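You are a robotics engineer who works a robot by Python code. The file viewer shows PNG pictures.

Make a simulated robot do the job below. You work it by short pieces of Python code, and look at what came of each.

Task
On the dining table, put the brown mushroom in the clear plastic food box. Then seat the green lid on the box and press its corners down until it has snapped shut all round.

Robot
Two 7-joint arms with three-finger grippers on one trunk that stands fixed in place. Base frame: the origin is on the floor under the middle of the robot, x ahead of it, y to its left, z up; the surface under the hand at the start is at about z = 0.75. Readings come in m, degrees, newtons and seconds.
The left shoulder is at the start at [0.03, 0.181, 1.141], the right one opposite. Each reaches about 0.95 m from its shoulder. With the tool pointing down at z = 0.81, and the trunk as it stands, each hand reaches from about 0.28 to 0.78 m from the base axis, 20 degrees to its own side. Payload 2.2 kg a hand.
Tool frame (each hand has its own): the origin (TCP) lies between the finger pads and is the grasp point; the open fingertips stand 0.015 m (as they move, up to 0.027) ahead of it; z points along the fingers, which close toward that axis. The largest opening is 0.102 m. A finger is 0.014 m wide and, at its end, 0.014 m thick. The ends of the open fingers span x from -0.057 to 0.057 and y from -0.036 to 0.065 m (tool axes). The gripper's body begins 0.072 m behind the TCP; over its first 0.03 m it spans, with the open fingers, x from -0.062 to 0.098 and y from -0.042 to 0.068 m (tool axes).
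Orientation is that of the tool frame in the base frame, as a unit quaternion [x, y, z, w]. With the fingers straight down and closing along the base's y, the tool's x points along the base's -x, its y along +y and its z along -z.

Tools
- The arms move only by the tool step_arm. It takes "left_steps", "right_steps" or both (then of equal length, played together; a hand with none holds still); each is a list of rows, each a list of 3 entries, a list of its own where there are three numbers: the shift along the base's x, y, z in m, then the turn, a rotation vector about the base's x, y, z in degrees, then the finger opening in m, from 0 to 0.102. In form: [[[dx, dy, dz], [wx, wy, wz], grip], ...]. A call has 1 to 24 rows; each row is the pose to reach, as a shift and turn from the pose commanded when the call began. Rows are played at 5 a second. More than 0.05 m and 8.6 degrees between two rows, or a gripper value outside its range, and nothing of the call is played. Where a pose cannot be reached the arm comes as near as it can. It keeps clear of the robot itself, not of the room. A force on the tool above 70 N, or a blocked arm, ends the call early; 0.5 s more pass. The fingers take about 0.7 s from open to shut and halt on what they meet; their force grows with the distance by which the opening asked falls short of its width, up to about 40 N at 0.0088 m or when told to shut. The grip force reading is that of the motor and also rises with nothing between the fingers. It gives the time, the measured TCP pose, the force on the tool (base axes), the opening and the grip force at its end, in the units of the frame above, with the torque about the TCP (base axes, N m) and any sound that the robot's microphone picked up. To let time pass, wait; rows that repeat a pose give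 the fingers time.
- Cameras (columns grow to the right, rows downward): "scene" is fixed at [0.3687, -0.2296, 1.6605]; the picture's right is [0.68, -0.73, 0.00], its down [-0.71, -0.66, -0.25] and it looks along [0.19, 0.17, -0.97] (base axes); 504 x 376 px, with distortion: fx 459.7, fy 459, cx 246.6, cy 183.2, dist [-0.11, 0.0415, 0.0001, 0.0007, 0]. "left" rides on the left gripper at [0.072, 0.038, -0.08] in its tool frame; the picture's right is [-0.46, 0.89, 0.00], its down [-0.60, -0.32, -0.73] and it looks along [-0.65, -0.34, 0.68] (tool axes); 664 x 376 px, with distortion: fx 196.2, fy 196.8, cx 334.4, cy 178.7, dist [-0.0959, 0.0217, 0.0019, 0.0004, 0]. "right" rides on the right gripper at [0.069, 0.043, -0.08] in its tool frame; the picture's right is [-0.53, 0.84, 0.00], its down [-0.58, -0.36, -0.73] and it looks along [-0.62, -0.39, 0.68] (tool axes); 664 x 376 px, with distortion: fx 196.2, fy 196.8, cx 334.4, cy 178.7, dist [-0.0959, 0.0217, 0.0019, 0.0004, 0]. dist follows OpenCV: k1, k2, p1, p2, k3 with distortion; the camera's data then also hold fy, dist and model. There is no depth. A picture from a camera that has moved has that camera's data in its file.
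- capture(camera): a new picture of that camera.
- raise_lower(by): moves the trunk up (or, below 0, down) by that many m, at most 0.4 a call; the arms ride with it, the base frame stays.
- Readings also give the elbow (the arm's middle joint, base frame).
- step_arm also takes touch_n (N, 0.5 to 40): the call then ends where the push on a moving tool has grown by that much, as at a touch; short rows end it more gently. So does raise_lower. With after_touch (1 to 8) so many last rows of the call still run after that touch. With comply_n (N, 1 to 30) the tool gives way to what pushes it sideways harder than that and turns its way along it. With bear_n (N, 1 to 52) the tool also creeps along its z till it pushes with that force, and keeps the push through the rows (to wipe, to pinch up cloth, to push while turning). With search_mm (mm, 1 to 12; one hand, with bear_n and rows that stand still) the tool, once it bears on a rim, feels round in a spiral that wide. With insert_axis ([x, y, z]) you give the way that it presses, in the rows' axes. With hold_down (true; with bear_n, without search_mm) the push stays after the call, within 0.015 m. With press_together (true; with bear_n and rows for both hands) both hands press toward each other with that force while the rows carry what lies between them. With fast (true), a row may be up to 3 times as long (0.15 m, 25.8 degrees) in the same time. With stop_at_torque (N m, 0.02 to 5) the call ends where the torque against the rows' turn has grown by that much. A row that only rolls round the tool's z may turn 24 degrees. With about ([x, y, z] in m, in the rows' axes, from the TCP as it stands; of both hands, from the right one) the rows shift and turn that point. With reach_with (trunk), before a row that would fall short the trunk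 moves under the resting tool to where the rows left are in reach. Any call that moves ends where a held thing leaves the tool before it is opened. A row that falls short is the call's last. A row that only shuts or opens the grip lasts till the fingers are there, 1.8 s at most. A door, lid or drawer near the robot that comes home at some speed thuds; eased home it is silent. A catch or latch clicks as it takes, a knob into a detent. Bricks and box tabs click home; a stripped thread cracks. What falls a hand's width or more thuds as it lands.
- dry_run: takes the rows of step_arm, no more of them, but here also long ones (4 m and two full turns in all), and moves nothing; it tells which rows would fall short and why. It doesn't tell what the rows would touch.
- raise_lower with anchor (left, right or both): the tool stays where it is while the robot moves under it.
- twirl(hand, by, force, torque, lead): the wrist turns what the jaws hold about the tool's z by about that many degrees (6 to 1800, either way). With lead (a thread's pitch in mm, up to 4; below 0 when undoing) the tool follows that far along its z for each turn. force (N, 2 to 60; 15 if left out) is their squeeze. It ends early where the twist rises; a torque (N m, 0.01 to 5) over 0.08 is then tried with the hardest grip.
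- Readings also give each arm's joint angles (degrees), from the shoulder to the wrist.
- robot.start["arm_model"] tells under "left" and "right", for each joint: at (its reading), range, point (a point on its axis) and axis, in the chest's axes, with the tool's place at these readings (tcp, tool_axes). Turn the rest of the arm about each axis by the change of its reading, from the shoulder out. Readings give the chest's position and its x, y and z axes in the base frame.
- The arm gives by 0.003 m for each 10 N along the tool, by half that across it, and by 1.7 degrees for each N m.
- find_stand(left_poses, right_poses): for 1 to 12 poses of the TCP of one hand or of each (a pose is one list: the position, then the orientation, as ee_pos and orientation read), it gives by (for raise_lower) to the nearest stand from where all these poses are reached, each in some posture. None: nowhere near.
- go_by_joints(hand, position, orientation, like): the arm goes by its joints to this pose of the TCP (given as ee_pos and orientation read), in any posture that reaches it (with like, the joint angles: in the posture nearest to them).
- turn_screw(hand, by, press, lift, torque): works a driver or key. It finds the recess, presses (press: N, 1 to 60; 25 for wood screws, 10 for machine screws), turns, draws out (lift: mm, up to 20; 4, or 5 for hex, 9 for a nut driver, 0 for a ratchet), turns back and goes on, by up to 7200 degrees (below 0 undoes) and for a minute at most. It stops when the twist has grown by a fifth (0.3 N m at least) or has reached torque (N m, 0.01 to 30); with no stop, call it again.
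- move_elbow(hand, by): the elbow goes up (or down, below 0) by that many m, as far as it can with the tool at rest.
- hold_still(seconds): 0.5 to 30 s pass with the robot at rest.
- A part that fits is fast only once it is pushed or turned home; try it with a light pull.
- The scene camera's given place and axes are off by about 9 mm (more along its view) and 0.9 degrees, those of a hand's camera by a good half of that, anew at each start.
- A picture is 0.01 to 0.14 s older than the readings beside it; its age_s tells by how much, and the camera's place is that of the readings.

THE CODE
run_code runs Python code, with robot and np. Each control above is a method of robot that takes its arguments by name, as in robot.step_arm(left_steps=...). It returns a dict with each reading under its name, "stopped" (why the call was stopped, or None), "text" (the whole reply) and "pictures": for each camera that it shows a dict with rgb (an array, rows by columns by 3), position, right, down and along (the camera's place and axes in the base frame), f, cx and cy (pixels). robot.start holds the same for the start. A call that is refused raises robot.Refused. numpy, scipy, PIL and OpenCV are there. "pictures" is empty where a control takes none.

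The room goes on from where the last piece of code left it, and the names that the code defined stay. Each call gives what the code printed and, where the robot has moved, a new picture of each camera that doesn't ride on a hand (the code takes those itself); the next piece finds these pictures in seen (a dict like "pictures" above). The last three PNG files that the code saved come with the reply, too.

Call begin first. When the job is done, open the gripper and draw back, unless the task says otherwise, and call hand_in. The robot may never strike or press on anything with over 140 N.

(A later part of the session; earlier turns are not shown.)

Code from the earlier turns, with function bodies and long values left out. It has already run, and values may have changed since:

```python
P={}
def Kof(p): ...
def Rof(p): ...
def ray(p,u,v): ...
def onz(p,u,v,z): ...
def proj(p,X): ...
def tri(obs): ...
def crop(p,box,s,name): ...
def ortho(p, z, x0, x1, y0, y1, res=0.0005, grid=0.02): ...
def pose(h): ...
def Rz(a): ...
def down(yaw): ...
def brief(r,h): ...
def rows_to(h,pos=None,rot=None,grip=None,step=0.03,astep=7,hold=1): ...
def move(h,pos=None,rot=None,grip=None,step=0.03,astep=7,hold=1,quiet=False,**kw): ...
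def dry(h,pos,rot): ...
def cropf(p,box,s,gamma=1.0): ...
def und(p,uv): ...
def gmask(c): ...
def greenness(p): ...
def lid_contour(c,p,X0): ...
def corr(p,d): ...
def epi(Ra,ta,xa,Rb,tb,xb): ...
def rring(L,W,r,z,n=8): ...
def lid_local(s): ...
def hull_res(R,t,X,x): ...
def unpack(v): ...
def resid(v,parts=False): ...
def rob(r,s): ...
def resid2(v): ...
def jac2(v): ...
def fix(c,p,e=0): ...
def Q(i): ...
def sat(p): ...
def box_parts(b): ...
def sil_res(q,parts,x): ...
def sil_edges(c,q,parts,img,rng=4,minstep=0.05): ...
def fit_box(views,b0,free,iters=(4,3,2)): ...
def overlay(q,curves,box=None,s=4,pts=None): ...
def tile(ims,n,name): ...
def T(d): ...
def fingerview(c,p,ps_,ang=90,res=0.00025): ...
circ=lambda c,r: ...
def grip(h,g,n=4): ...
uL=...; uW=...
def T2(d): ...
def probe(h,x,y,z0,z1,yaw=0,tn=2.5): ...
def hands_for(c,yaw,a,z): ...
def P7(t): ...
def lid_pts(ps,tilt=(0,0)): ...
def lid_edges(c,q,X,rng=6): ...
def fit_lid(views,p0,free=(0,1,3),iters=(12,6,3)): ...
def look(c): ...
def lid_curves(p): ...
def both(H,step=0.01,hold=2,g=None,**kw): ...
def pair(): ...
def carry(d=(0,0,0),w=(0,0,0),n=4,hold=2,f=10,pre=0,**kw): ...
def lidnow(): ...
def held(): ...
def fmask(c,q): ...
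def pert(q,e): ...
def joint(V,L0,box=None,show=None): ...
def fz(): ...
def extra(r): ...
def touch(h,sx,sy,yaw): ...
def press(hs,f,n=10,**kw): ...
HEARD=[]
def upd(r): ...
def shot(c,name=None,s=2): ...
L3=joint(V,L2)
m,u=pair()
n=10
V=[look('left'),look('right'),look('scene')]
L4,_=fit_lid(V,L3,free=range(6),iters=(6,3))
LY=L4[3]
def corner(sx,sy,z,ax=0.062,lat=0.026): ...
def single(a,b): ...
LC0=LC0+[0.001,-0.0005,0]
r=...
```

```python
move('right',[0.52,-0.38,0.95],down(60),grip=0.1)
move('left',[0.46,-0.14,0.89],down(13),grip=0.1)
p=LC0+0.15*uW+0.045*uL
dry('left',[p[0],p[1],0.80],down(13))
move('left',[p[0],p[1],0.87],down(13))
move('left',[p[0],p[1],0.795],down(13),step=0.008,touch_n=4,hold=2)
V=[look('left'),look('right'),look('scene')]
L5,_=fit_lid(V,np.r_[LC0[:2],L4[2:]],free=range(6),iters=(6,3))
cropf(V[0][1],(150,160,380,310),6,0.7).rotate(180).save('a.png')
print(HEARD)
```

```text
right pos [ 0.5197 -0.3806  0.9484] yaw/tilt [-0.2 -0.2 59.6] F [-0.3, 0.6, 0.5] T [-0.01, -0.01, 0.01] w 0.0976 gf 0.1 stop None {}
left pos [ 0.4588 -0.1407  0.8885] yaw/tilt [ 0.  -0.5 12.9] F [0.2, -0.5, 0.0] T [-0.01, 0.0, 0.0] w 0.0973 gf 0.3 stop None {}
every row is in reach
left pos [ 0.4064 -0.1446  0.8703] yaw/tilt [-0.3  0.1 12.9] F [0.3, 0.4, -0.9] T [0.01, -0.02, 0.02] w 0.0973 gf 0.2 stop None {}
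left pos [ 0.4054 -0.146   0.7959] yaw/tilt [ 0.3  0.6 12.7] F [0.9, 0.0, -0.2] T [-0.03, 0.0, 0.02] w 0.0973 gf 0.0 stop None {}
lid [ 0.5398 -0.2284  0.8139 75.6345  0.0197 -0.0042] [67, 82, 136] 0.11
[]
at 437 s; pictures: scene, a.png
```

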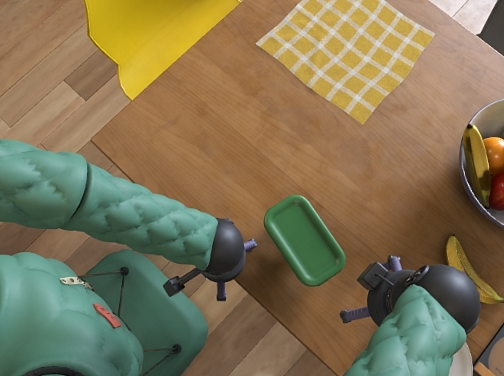

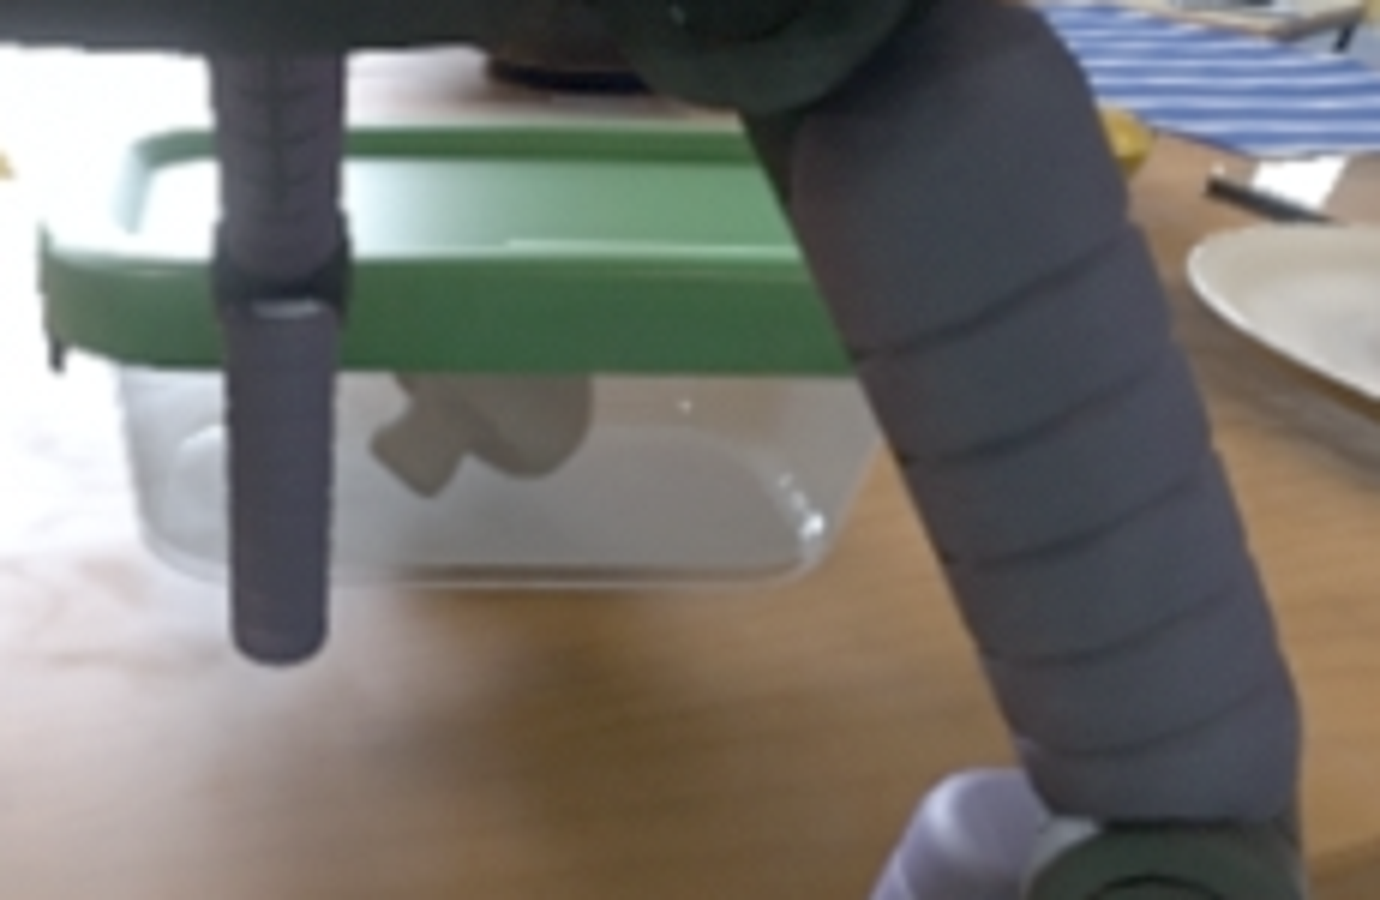

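```python
move('left',[p[0],p[1],0.88],down(13),step=0.015)
H=hands_for(L5,L5[3],0.112,0.87)
move('left',*H['left'],grip=0.026,hold=2); move('right',*H['right'],grip=0.026,hold=2)
r=both(hands_for(L5,L5[3],0.111,0.8215),step=0.004,touch_n=3); assert not r['stopped']
r=both(hands_for(L5,L5[3],0.099,0.8215),step=0.001,touch_n=5); pair()
r=carry(n=8,hold=0,f=17)
Va=[look('left'),look('right')]
r=carry([0,0,0.008],n=6,f=17)
r=upd(robot.hold_still(seconds=2)); print(r['left_mean force'],r['right_mean force'])
Vb=[look('left'),look('right')]
tile([np.array(cropf(q,(190,80,330,170),6,0.7)) for c,q in Va+Vb],2,'a.png')
r=carry([0,0,-0.004],n=4,f=16)
for k in range(6):
    r=carry([0,0,-0.0012],n=2,f=16)
    if sum(fz())>0.8: break
print(HEARD)
```

```text
left pos [ 0.4064 -0.1454  0.8802] yaw/tilt [ 0.2 -0.3 13.1] F [-0.5, -0.4, 1.8] T [0.0, 0.04, 0.0] w 0.0973 gf 0.1 stop None {}
left pos [ 0.5689 -0.1207  0.8703] yaw/tilt [ -0.1   0.2 -14.1] F [0.8, 0.4, -0.4] T [-0.02, 0.0, -0.02] w 0.0241 gf 0.0 stop None {}
right pos [ 0.5118 -0.3366  0.8711] yaw/tilt [ -0.   -0.  165.5] F [0.0, -1.3, -1.2] T [-0.02, -0.02, 0.01] w 0.0243 gf 0.0 stop None {}
left pos [ 0.5665 -0.1211  0.8214] yaw/tilt [  0.   -0.2 -14.6] F [-0.2, 0.7, 0.6] T [0.01, 0.01, -0.03] w 0.0241 gf 0.0 stop None {}
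right pos [ 0.5118 -0.3349  0.8216] yaw/tilt [ -0.2  -0.  165.4] F [1.0, -0.4, 0.3] T [0.0, -0.02, 0.02] w 0.0243 gf 0.2 stop None {}
left pos [ 0.5645 -0.129   0.8212] yaw/tilt [  0.1  -0.1 -14.1] F [2.2, 0.8, -0.4] T [0.03, -0.04, -0.02] w 0.0241 gf 0.1 stop stopped in row 12 (left hand): the force on the tool changed by as much as was asked; the commanded pose now lies on the row's line, as far along as the tool got {}
right pos [ 0.5137 -0.3269  0.8203] yaw/tilt [ -0.2  -0.  166.1] F [-0.4, -1.6, 0.4] T [-0.01, 0.02, 0.0] w 0.0243 gf 0.0 stop stopped in row 12 (left hand): the force on the tool changed by as much as was asked; the commanded pose now lies on the row's line, as far along as the tool got {}
mid [ 0.5391 -0.228   0.8208] half 0.1022 yaw 75.6 dz 0.0009 FL [ 1.3 -1.9 -0.4] FR [-1.6 -0.   0.4]
left pos [ 0.5647 -0.1311  0.821 ] yaw/tilt [  0.5  -0.1 -13.9] F [3.4, 16.1, -0.5] T [0.15, -0.05, 0.05] w 0.0236 gf 0.0 stop None {}
right pos [ 0.5163 -0.3271  0.8216] yaw/tilt [  0.2   0.7 166.2] F [-4.7, -15.2, 1.2] T [-0.17, 0.08, 0.07] w 0.0243 gf 0.1 stop None {}
mid [ 0.5405 -0.2291  0.8213] half 0.1009 yaw 76.13 dz -0.0006 FL [16.4  0.6 -0.5] FR [-15.9   0.9   1.2]
left pos [ 0.5653 -0.1296  0.8289] yaw/tilt [  0.6  -0.1 -14. ] F [4.8, 15.8, -0.2] T [0.15, -0.04, 0.0] w 0.0236 gf 0.1 stop None {}
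right pos [ 0.5159 -0.3273  0.8286] yaw/tilt [  0.2   0.7 166.1] F [-4.4, -15.9, -0.5] T [-0.18, 0.05, -0.01] w 0.0243 gf 0.0 stop None {}
mid [ 0.5406 -0.2284  0.8288] half 0.1019 yaw 75.97 dz 0.0003 FL [16.5 -0.8 -0.2] FR [-16.5   0.4  -0.5]
[3.89, 16.63, -0.65] [-4.11, -16.86, -0.46]
left pos [ 0.5646 -0.1297  0.8257] yaw/tilt [  0.5  -0.2 -14. ] F [4.3, 15.0, -0.4] T [0.15, -0.06, 0.07] w 0.0236 gf 0.1 stop None {}
right pos [ 0.5151 -0.3268  0.826 ] yaw/tilt [  0.2   0.7 166.2] F [-4.1, -15.8, 0.0] T [-0.14, 0.02, 0.08] w 0.0243 gf 0.1 stop None {}
mid [ 0.5398 -0.2282  0.8258] half 0.1016 yaw 75.9 dz -0.0003 FL [15.6 -0.5 -0.4] FR [-16.3   0.1   0. ]
left pos [ 0.5652 -0.1304  0.8247] yaw/tilt [  0.5  -0.2 -14. ] F [4.1, 15.1, -0.4] T [0.15, -0.05, 0.04] w 0.0236 gf 0.1 stop None {}
right pos [ 0.5162 -0.3265  0.8242] yaw/tilt [  0.2   0.7 166.2] F [-4.6, -14.6, -0.1] T [-0.17, 0.06, 0.04] w 0.0243 gf 0.0 stop None {}
mid [ 0.5407 -0.2284  0.8244] half 0.1011 yaw 75.97 dz 0.0005 FL [15.6 -0.3 -0.4] FR [-15.3   0.9  -0.1]
left pos [ 0.5649 -0.1291  0.8228] yaw/tilt [  0.5  -0.1 -14. ] F [5.3, 15.8, -0.3] T [0.15, -0.07, 0.08] w 0.0236 gf 0.0 stop None {}
right pos [ 0.516  -0.3278  0.8231] yaw/tilt [  0.2   0.7 166.2] F [-4.4, -16.3, 0.1] T [-0.18, 0.08, 0.05] w 0.0243 gf 0.0 stop None {}
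mid [ 0.5404 -0.2284  0.823 ] half 0.1023 yaw 76.17 dz -0.0003 FL [16.6 -1.4 -0.3] FR [-16.9   0.4   0.1]
left pos [ 0.5648 -0.1289  0.8228] yaw/tilt [  0.5  -0.1 -14. ] F [4.1, 15.2, -0.6] T [0.17, -0.02, 0.09] w 0.0236 gf 0.1 stop None {}
right pos [ 0.5148 -0.3271  0.8215] yaw/tilt [  0.2   0.7 166.3] F [-3.6, -14.4, 0.5] T [-0.18, 0.05, 0.03] w 0.0243 gf 0.0 stop None {}
mid [ 0.5398 -0.228   0.8222] half 0.1022 yaw 75.84 dz 0.0013 FL [15.7 -0.3 -0.6] FR [-14.8  -0.    0.5]
left pos [ 0.5652 -0.1303  0.8208] yaw/tilt [  0.5  -0.1 -14.1] F [4.3, 16.3, 0.1] T [0.18, -0.03, 0.05] w 0.0236 gf 0.0 stop None {}
right pos [ 0.5149 -0.3272  0.8211] yaw/tilt [  0.2   0.7 166.2] F [-5.3, -15.7, 1.0] T [-0.18, 0.09, 0.05] w 0.0243 gf 0.0 stop None {}
mid [ 0.54   -0.2288  0.821 ] half 0.1016 yaw 75.67 dz -0.0003 FL [16.9 -0.1  0.1] FR [-16.5   1.2   1. ]
[]
at 462 s; pictures: scene, a.png
```

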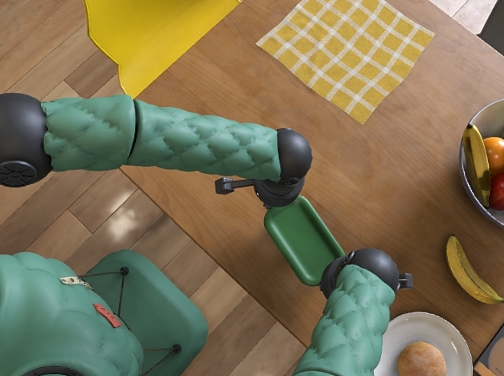

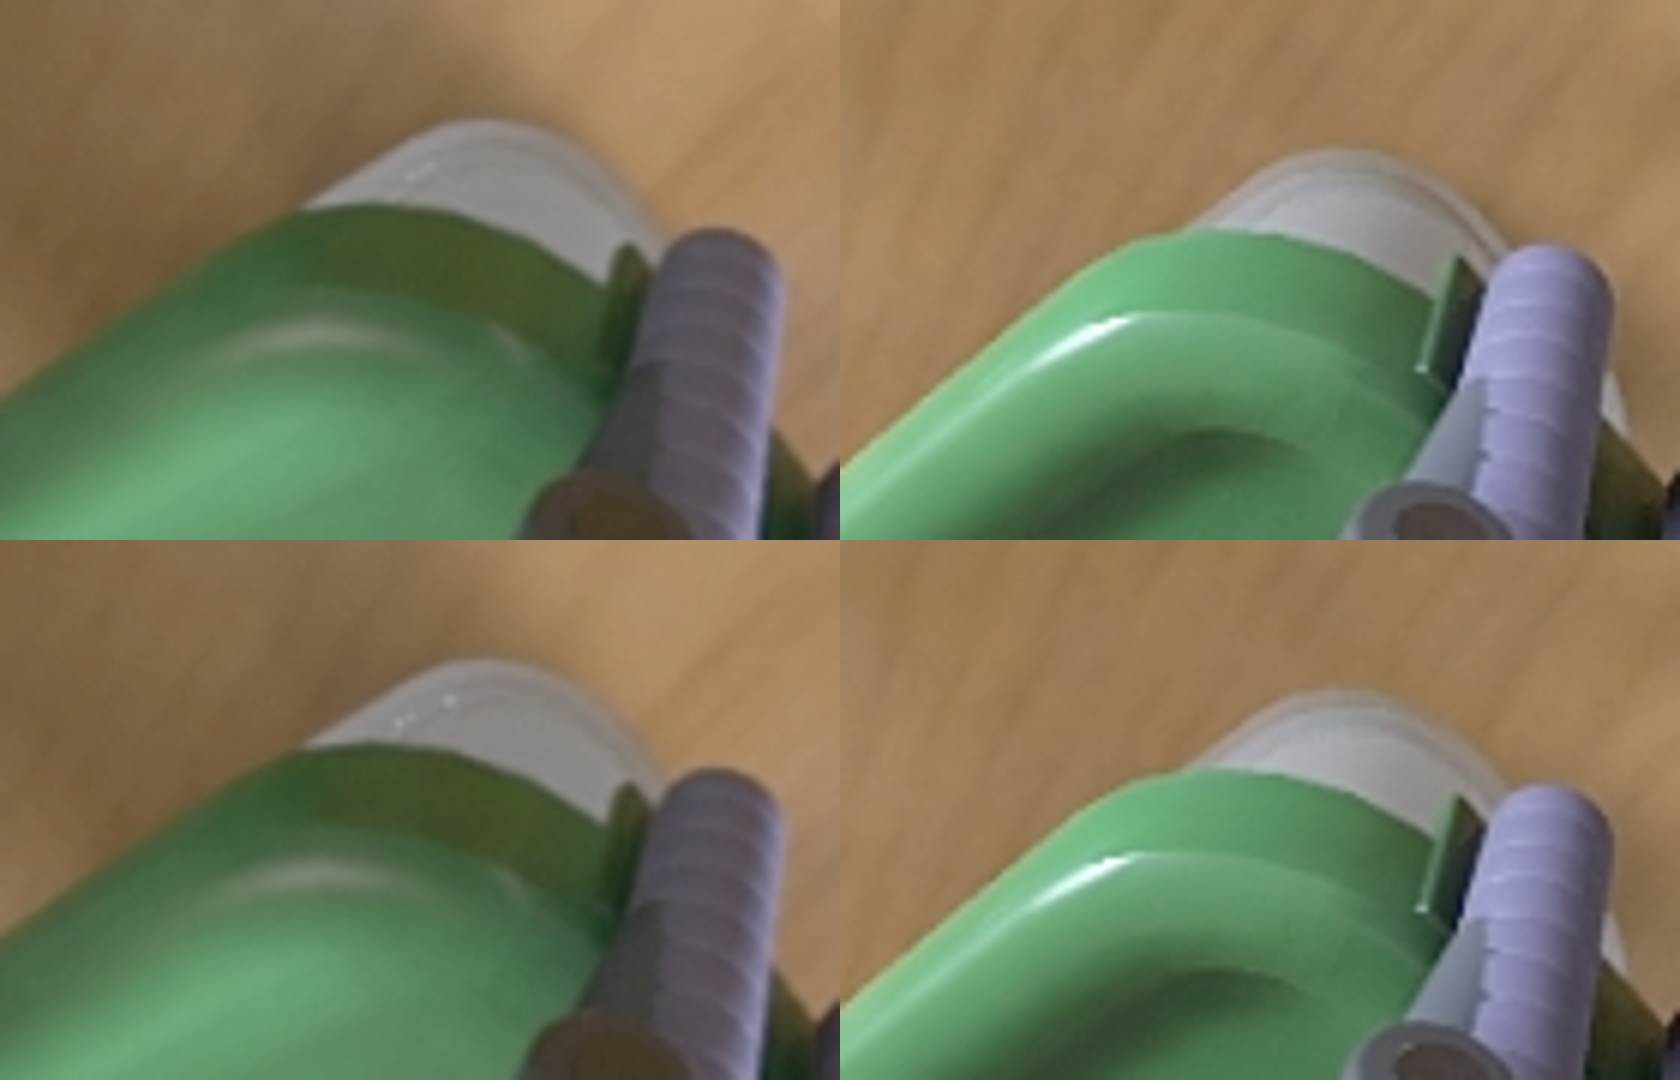

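```python
m,u=pair(); n=10
r=upd(robot.step_arm(left_steps=[[list(u*0.014*i/n),[0,0,0],0.026] for i in range(1,n+1)],right_steps=[[list(-u*0.014*i/n),[0,0,0],0.026] for i in range(1,n+1)]))
pair()
both(hands_for(m,75.6,0.118,0.88),step=0.012)
move('left',[0.50,0.02,0.97],down(-15),grip=0.102)
move('right',[0.45,-0.38,0.99],down(60),grip=0.102)
V=[look('left'),look('right')]
move('left',[0.45,0.22,1.02],down(0))
move('right',[0.36,-0.46,1.05],down(20))
r=upd(robot.hold_still(seconds=2))
V.append(look('scene'))
L6,_=fit_lid(V,L5,free=range(6),iters=(6,3))
tile([P['scene']['rgb'],V[2][1]['rgb']],2,'a.png')
tile([P['right']['rgb'],V[1][1]['rgb'],P['left']['rgb'],V[0][1]['rgb']],2,'b.png')
print(HEARD)
```

```text
mid [ 0.54   -0.2288  0.821 ] half 0.1016 yaw 75.67 dz -0.0003 FL [16.9 -0.1  0.1] FR [-16.5   1.2   1. ]
mid [ 0.5398 -0.2286  0.8198] half 0.1102 yaw 75.44 dz 0.0 FL [0.4 0.1 0.7] FR [0.6 1.  0.3]
left pos [ 0.5688 -0.1129  0.881 ] yaw/tilt [ -0.3   0.2 -14.1] F [-0.5, -0.8, -0.2] T [0.02, 0.02, 0.02] w 0.024 gf 0.1 stop None {}
right pos [ 0.511  -0.344   0.8796] yaw/tilt [ -0.   -0.2 165.5] F [-0.8, -0.2, -0.2] T [-0.03, -0.01, -0.01] w 0.0243 gf 0.0 stop None {}
left pos [0.5016 0.0176 0.9684] yaw/tilt [  0.    0.2 -15.2] F [-0.3, -0.1, 0.8] T [0.02, 0.0, 0.02] w 0.0999 gf 0.2 stop None {}
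right pos [ 0.4502 -0.3796  0.9906] yaw/tilt [ 0.2  0.4 59.8] F [-0.2, -0.7, 0.2] T [-0.02, 0.02, 0.0] w 0.0999 gf 0.1 stop None {}
left pos [0.4485 0.2211 1.0204] yaw/tilt [ 0.2 -0.5 -0.1] F [0.2, -0.6, -0.4] T [0.01, -0.01, -0.01] w 0.0999 gf 0.1 stop None {}
right pos [ 0.3604 -0.4595  1.0499] yaw/tilt [ 0.  -0.2 20.1] F [-0.6, -0.4, 0.4] T [0.04, -0.01, -0.01] w 0.0999 gf 0.0 stop None {}
lid [ 0.5404 -0.2284  0.8121 76.1529  0.2517 -1.0551] [72, 104, 136] 0.14
[]
at 478 s; pictures: scene, a.png, b.png
```

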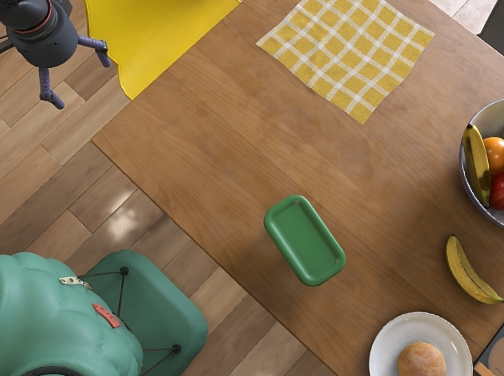

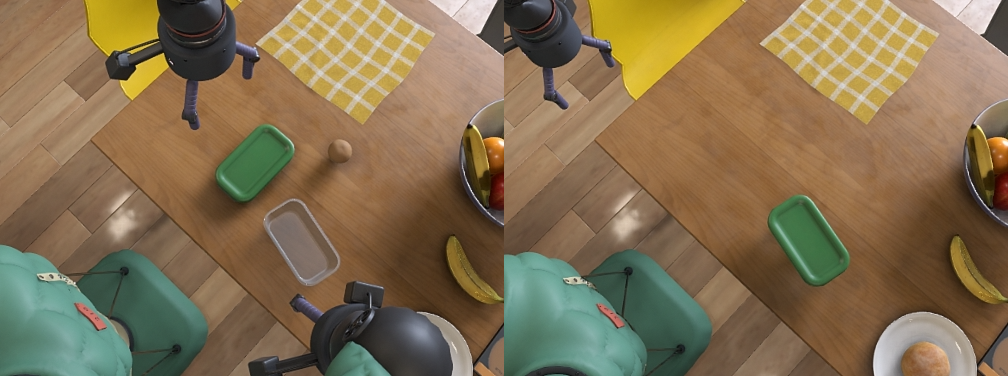

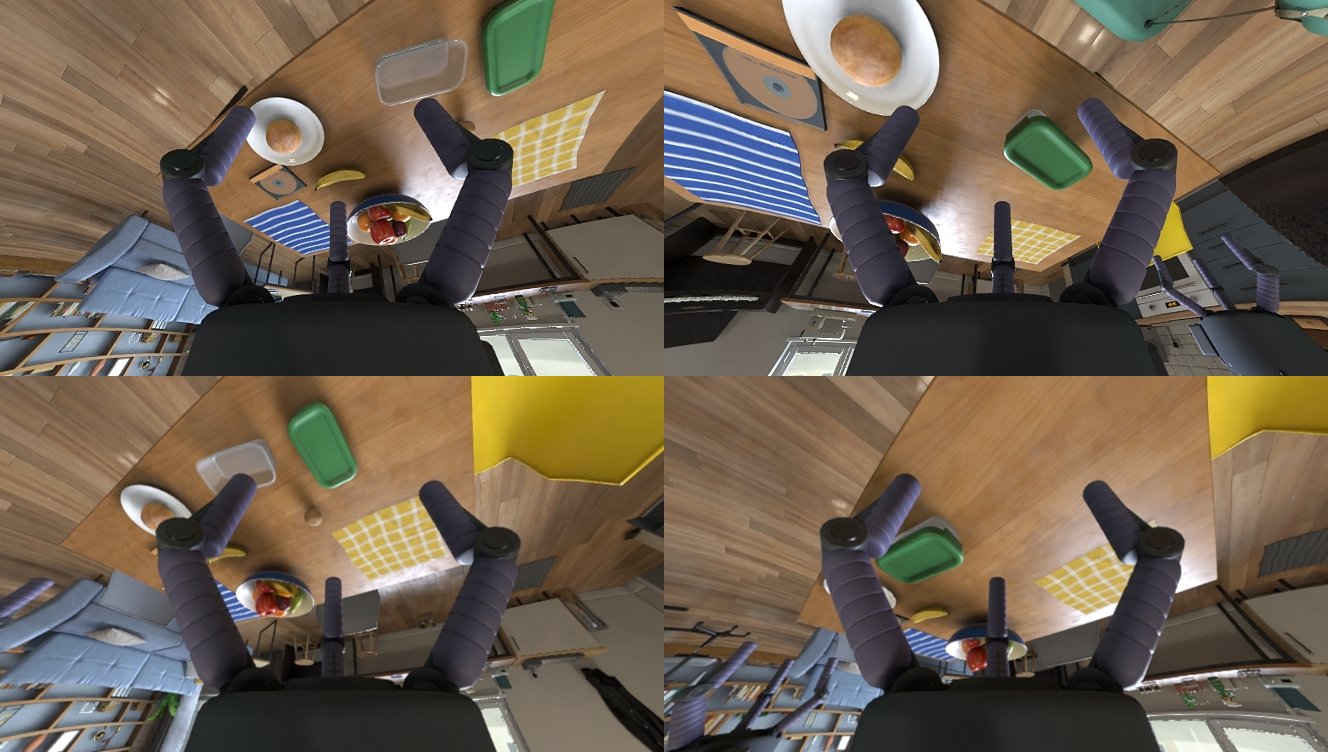

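Request:
hand_in()

```text
Handed in.
```

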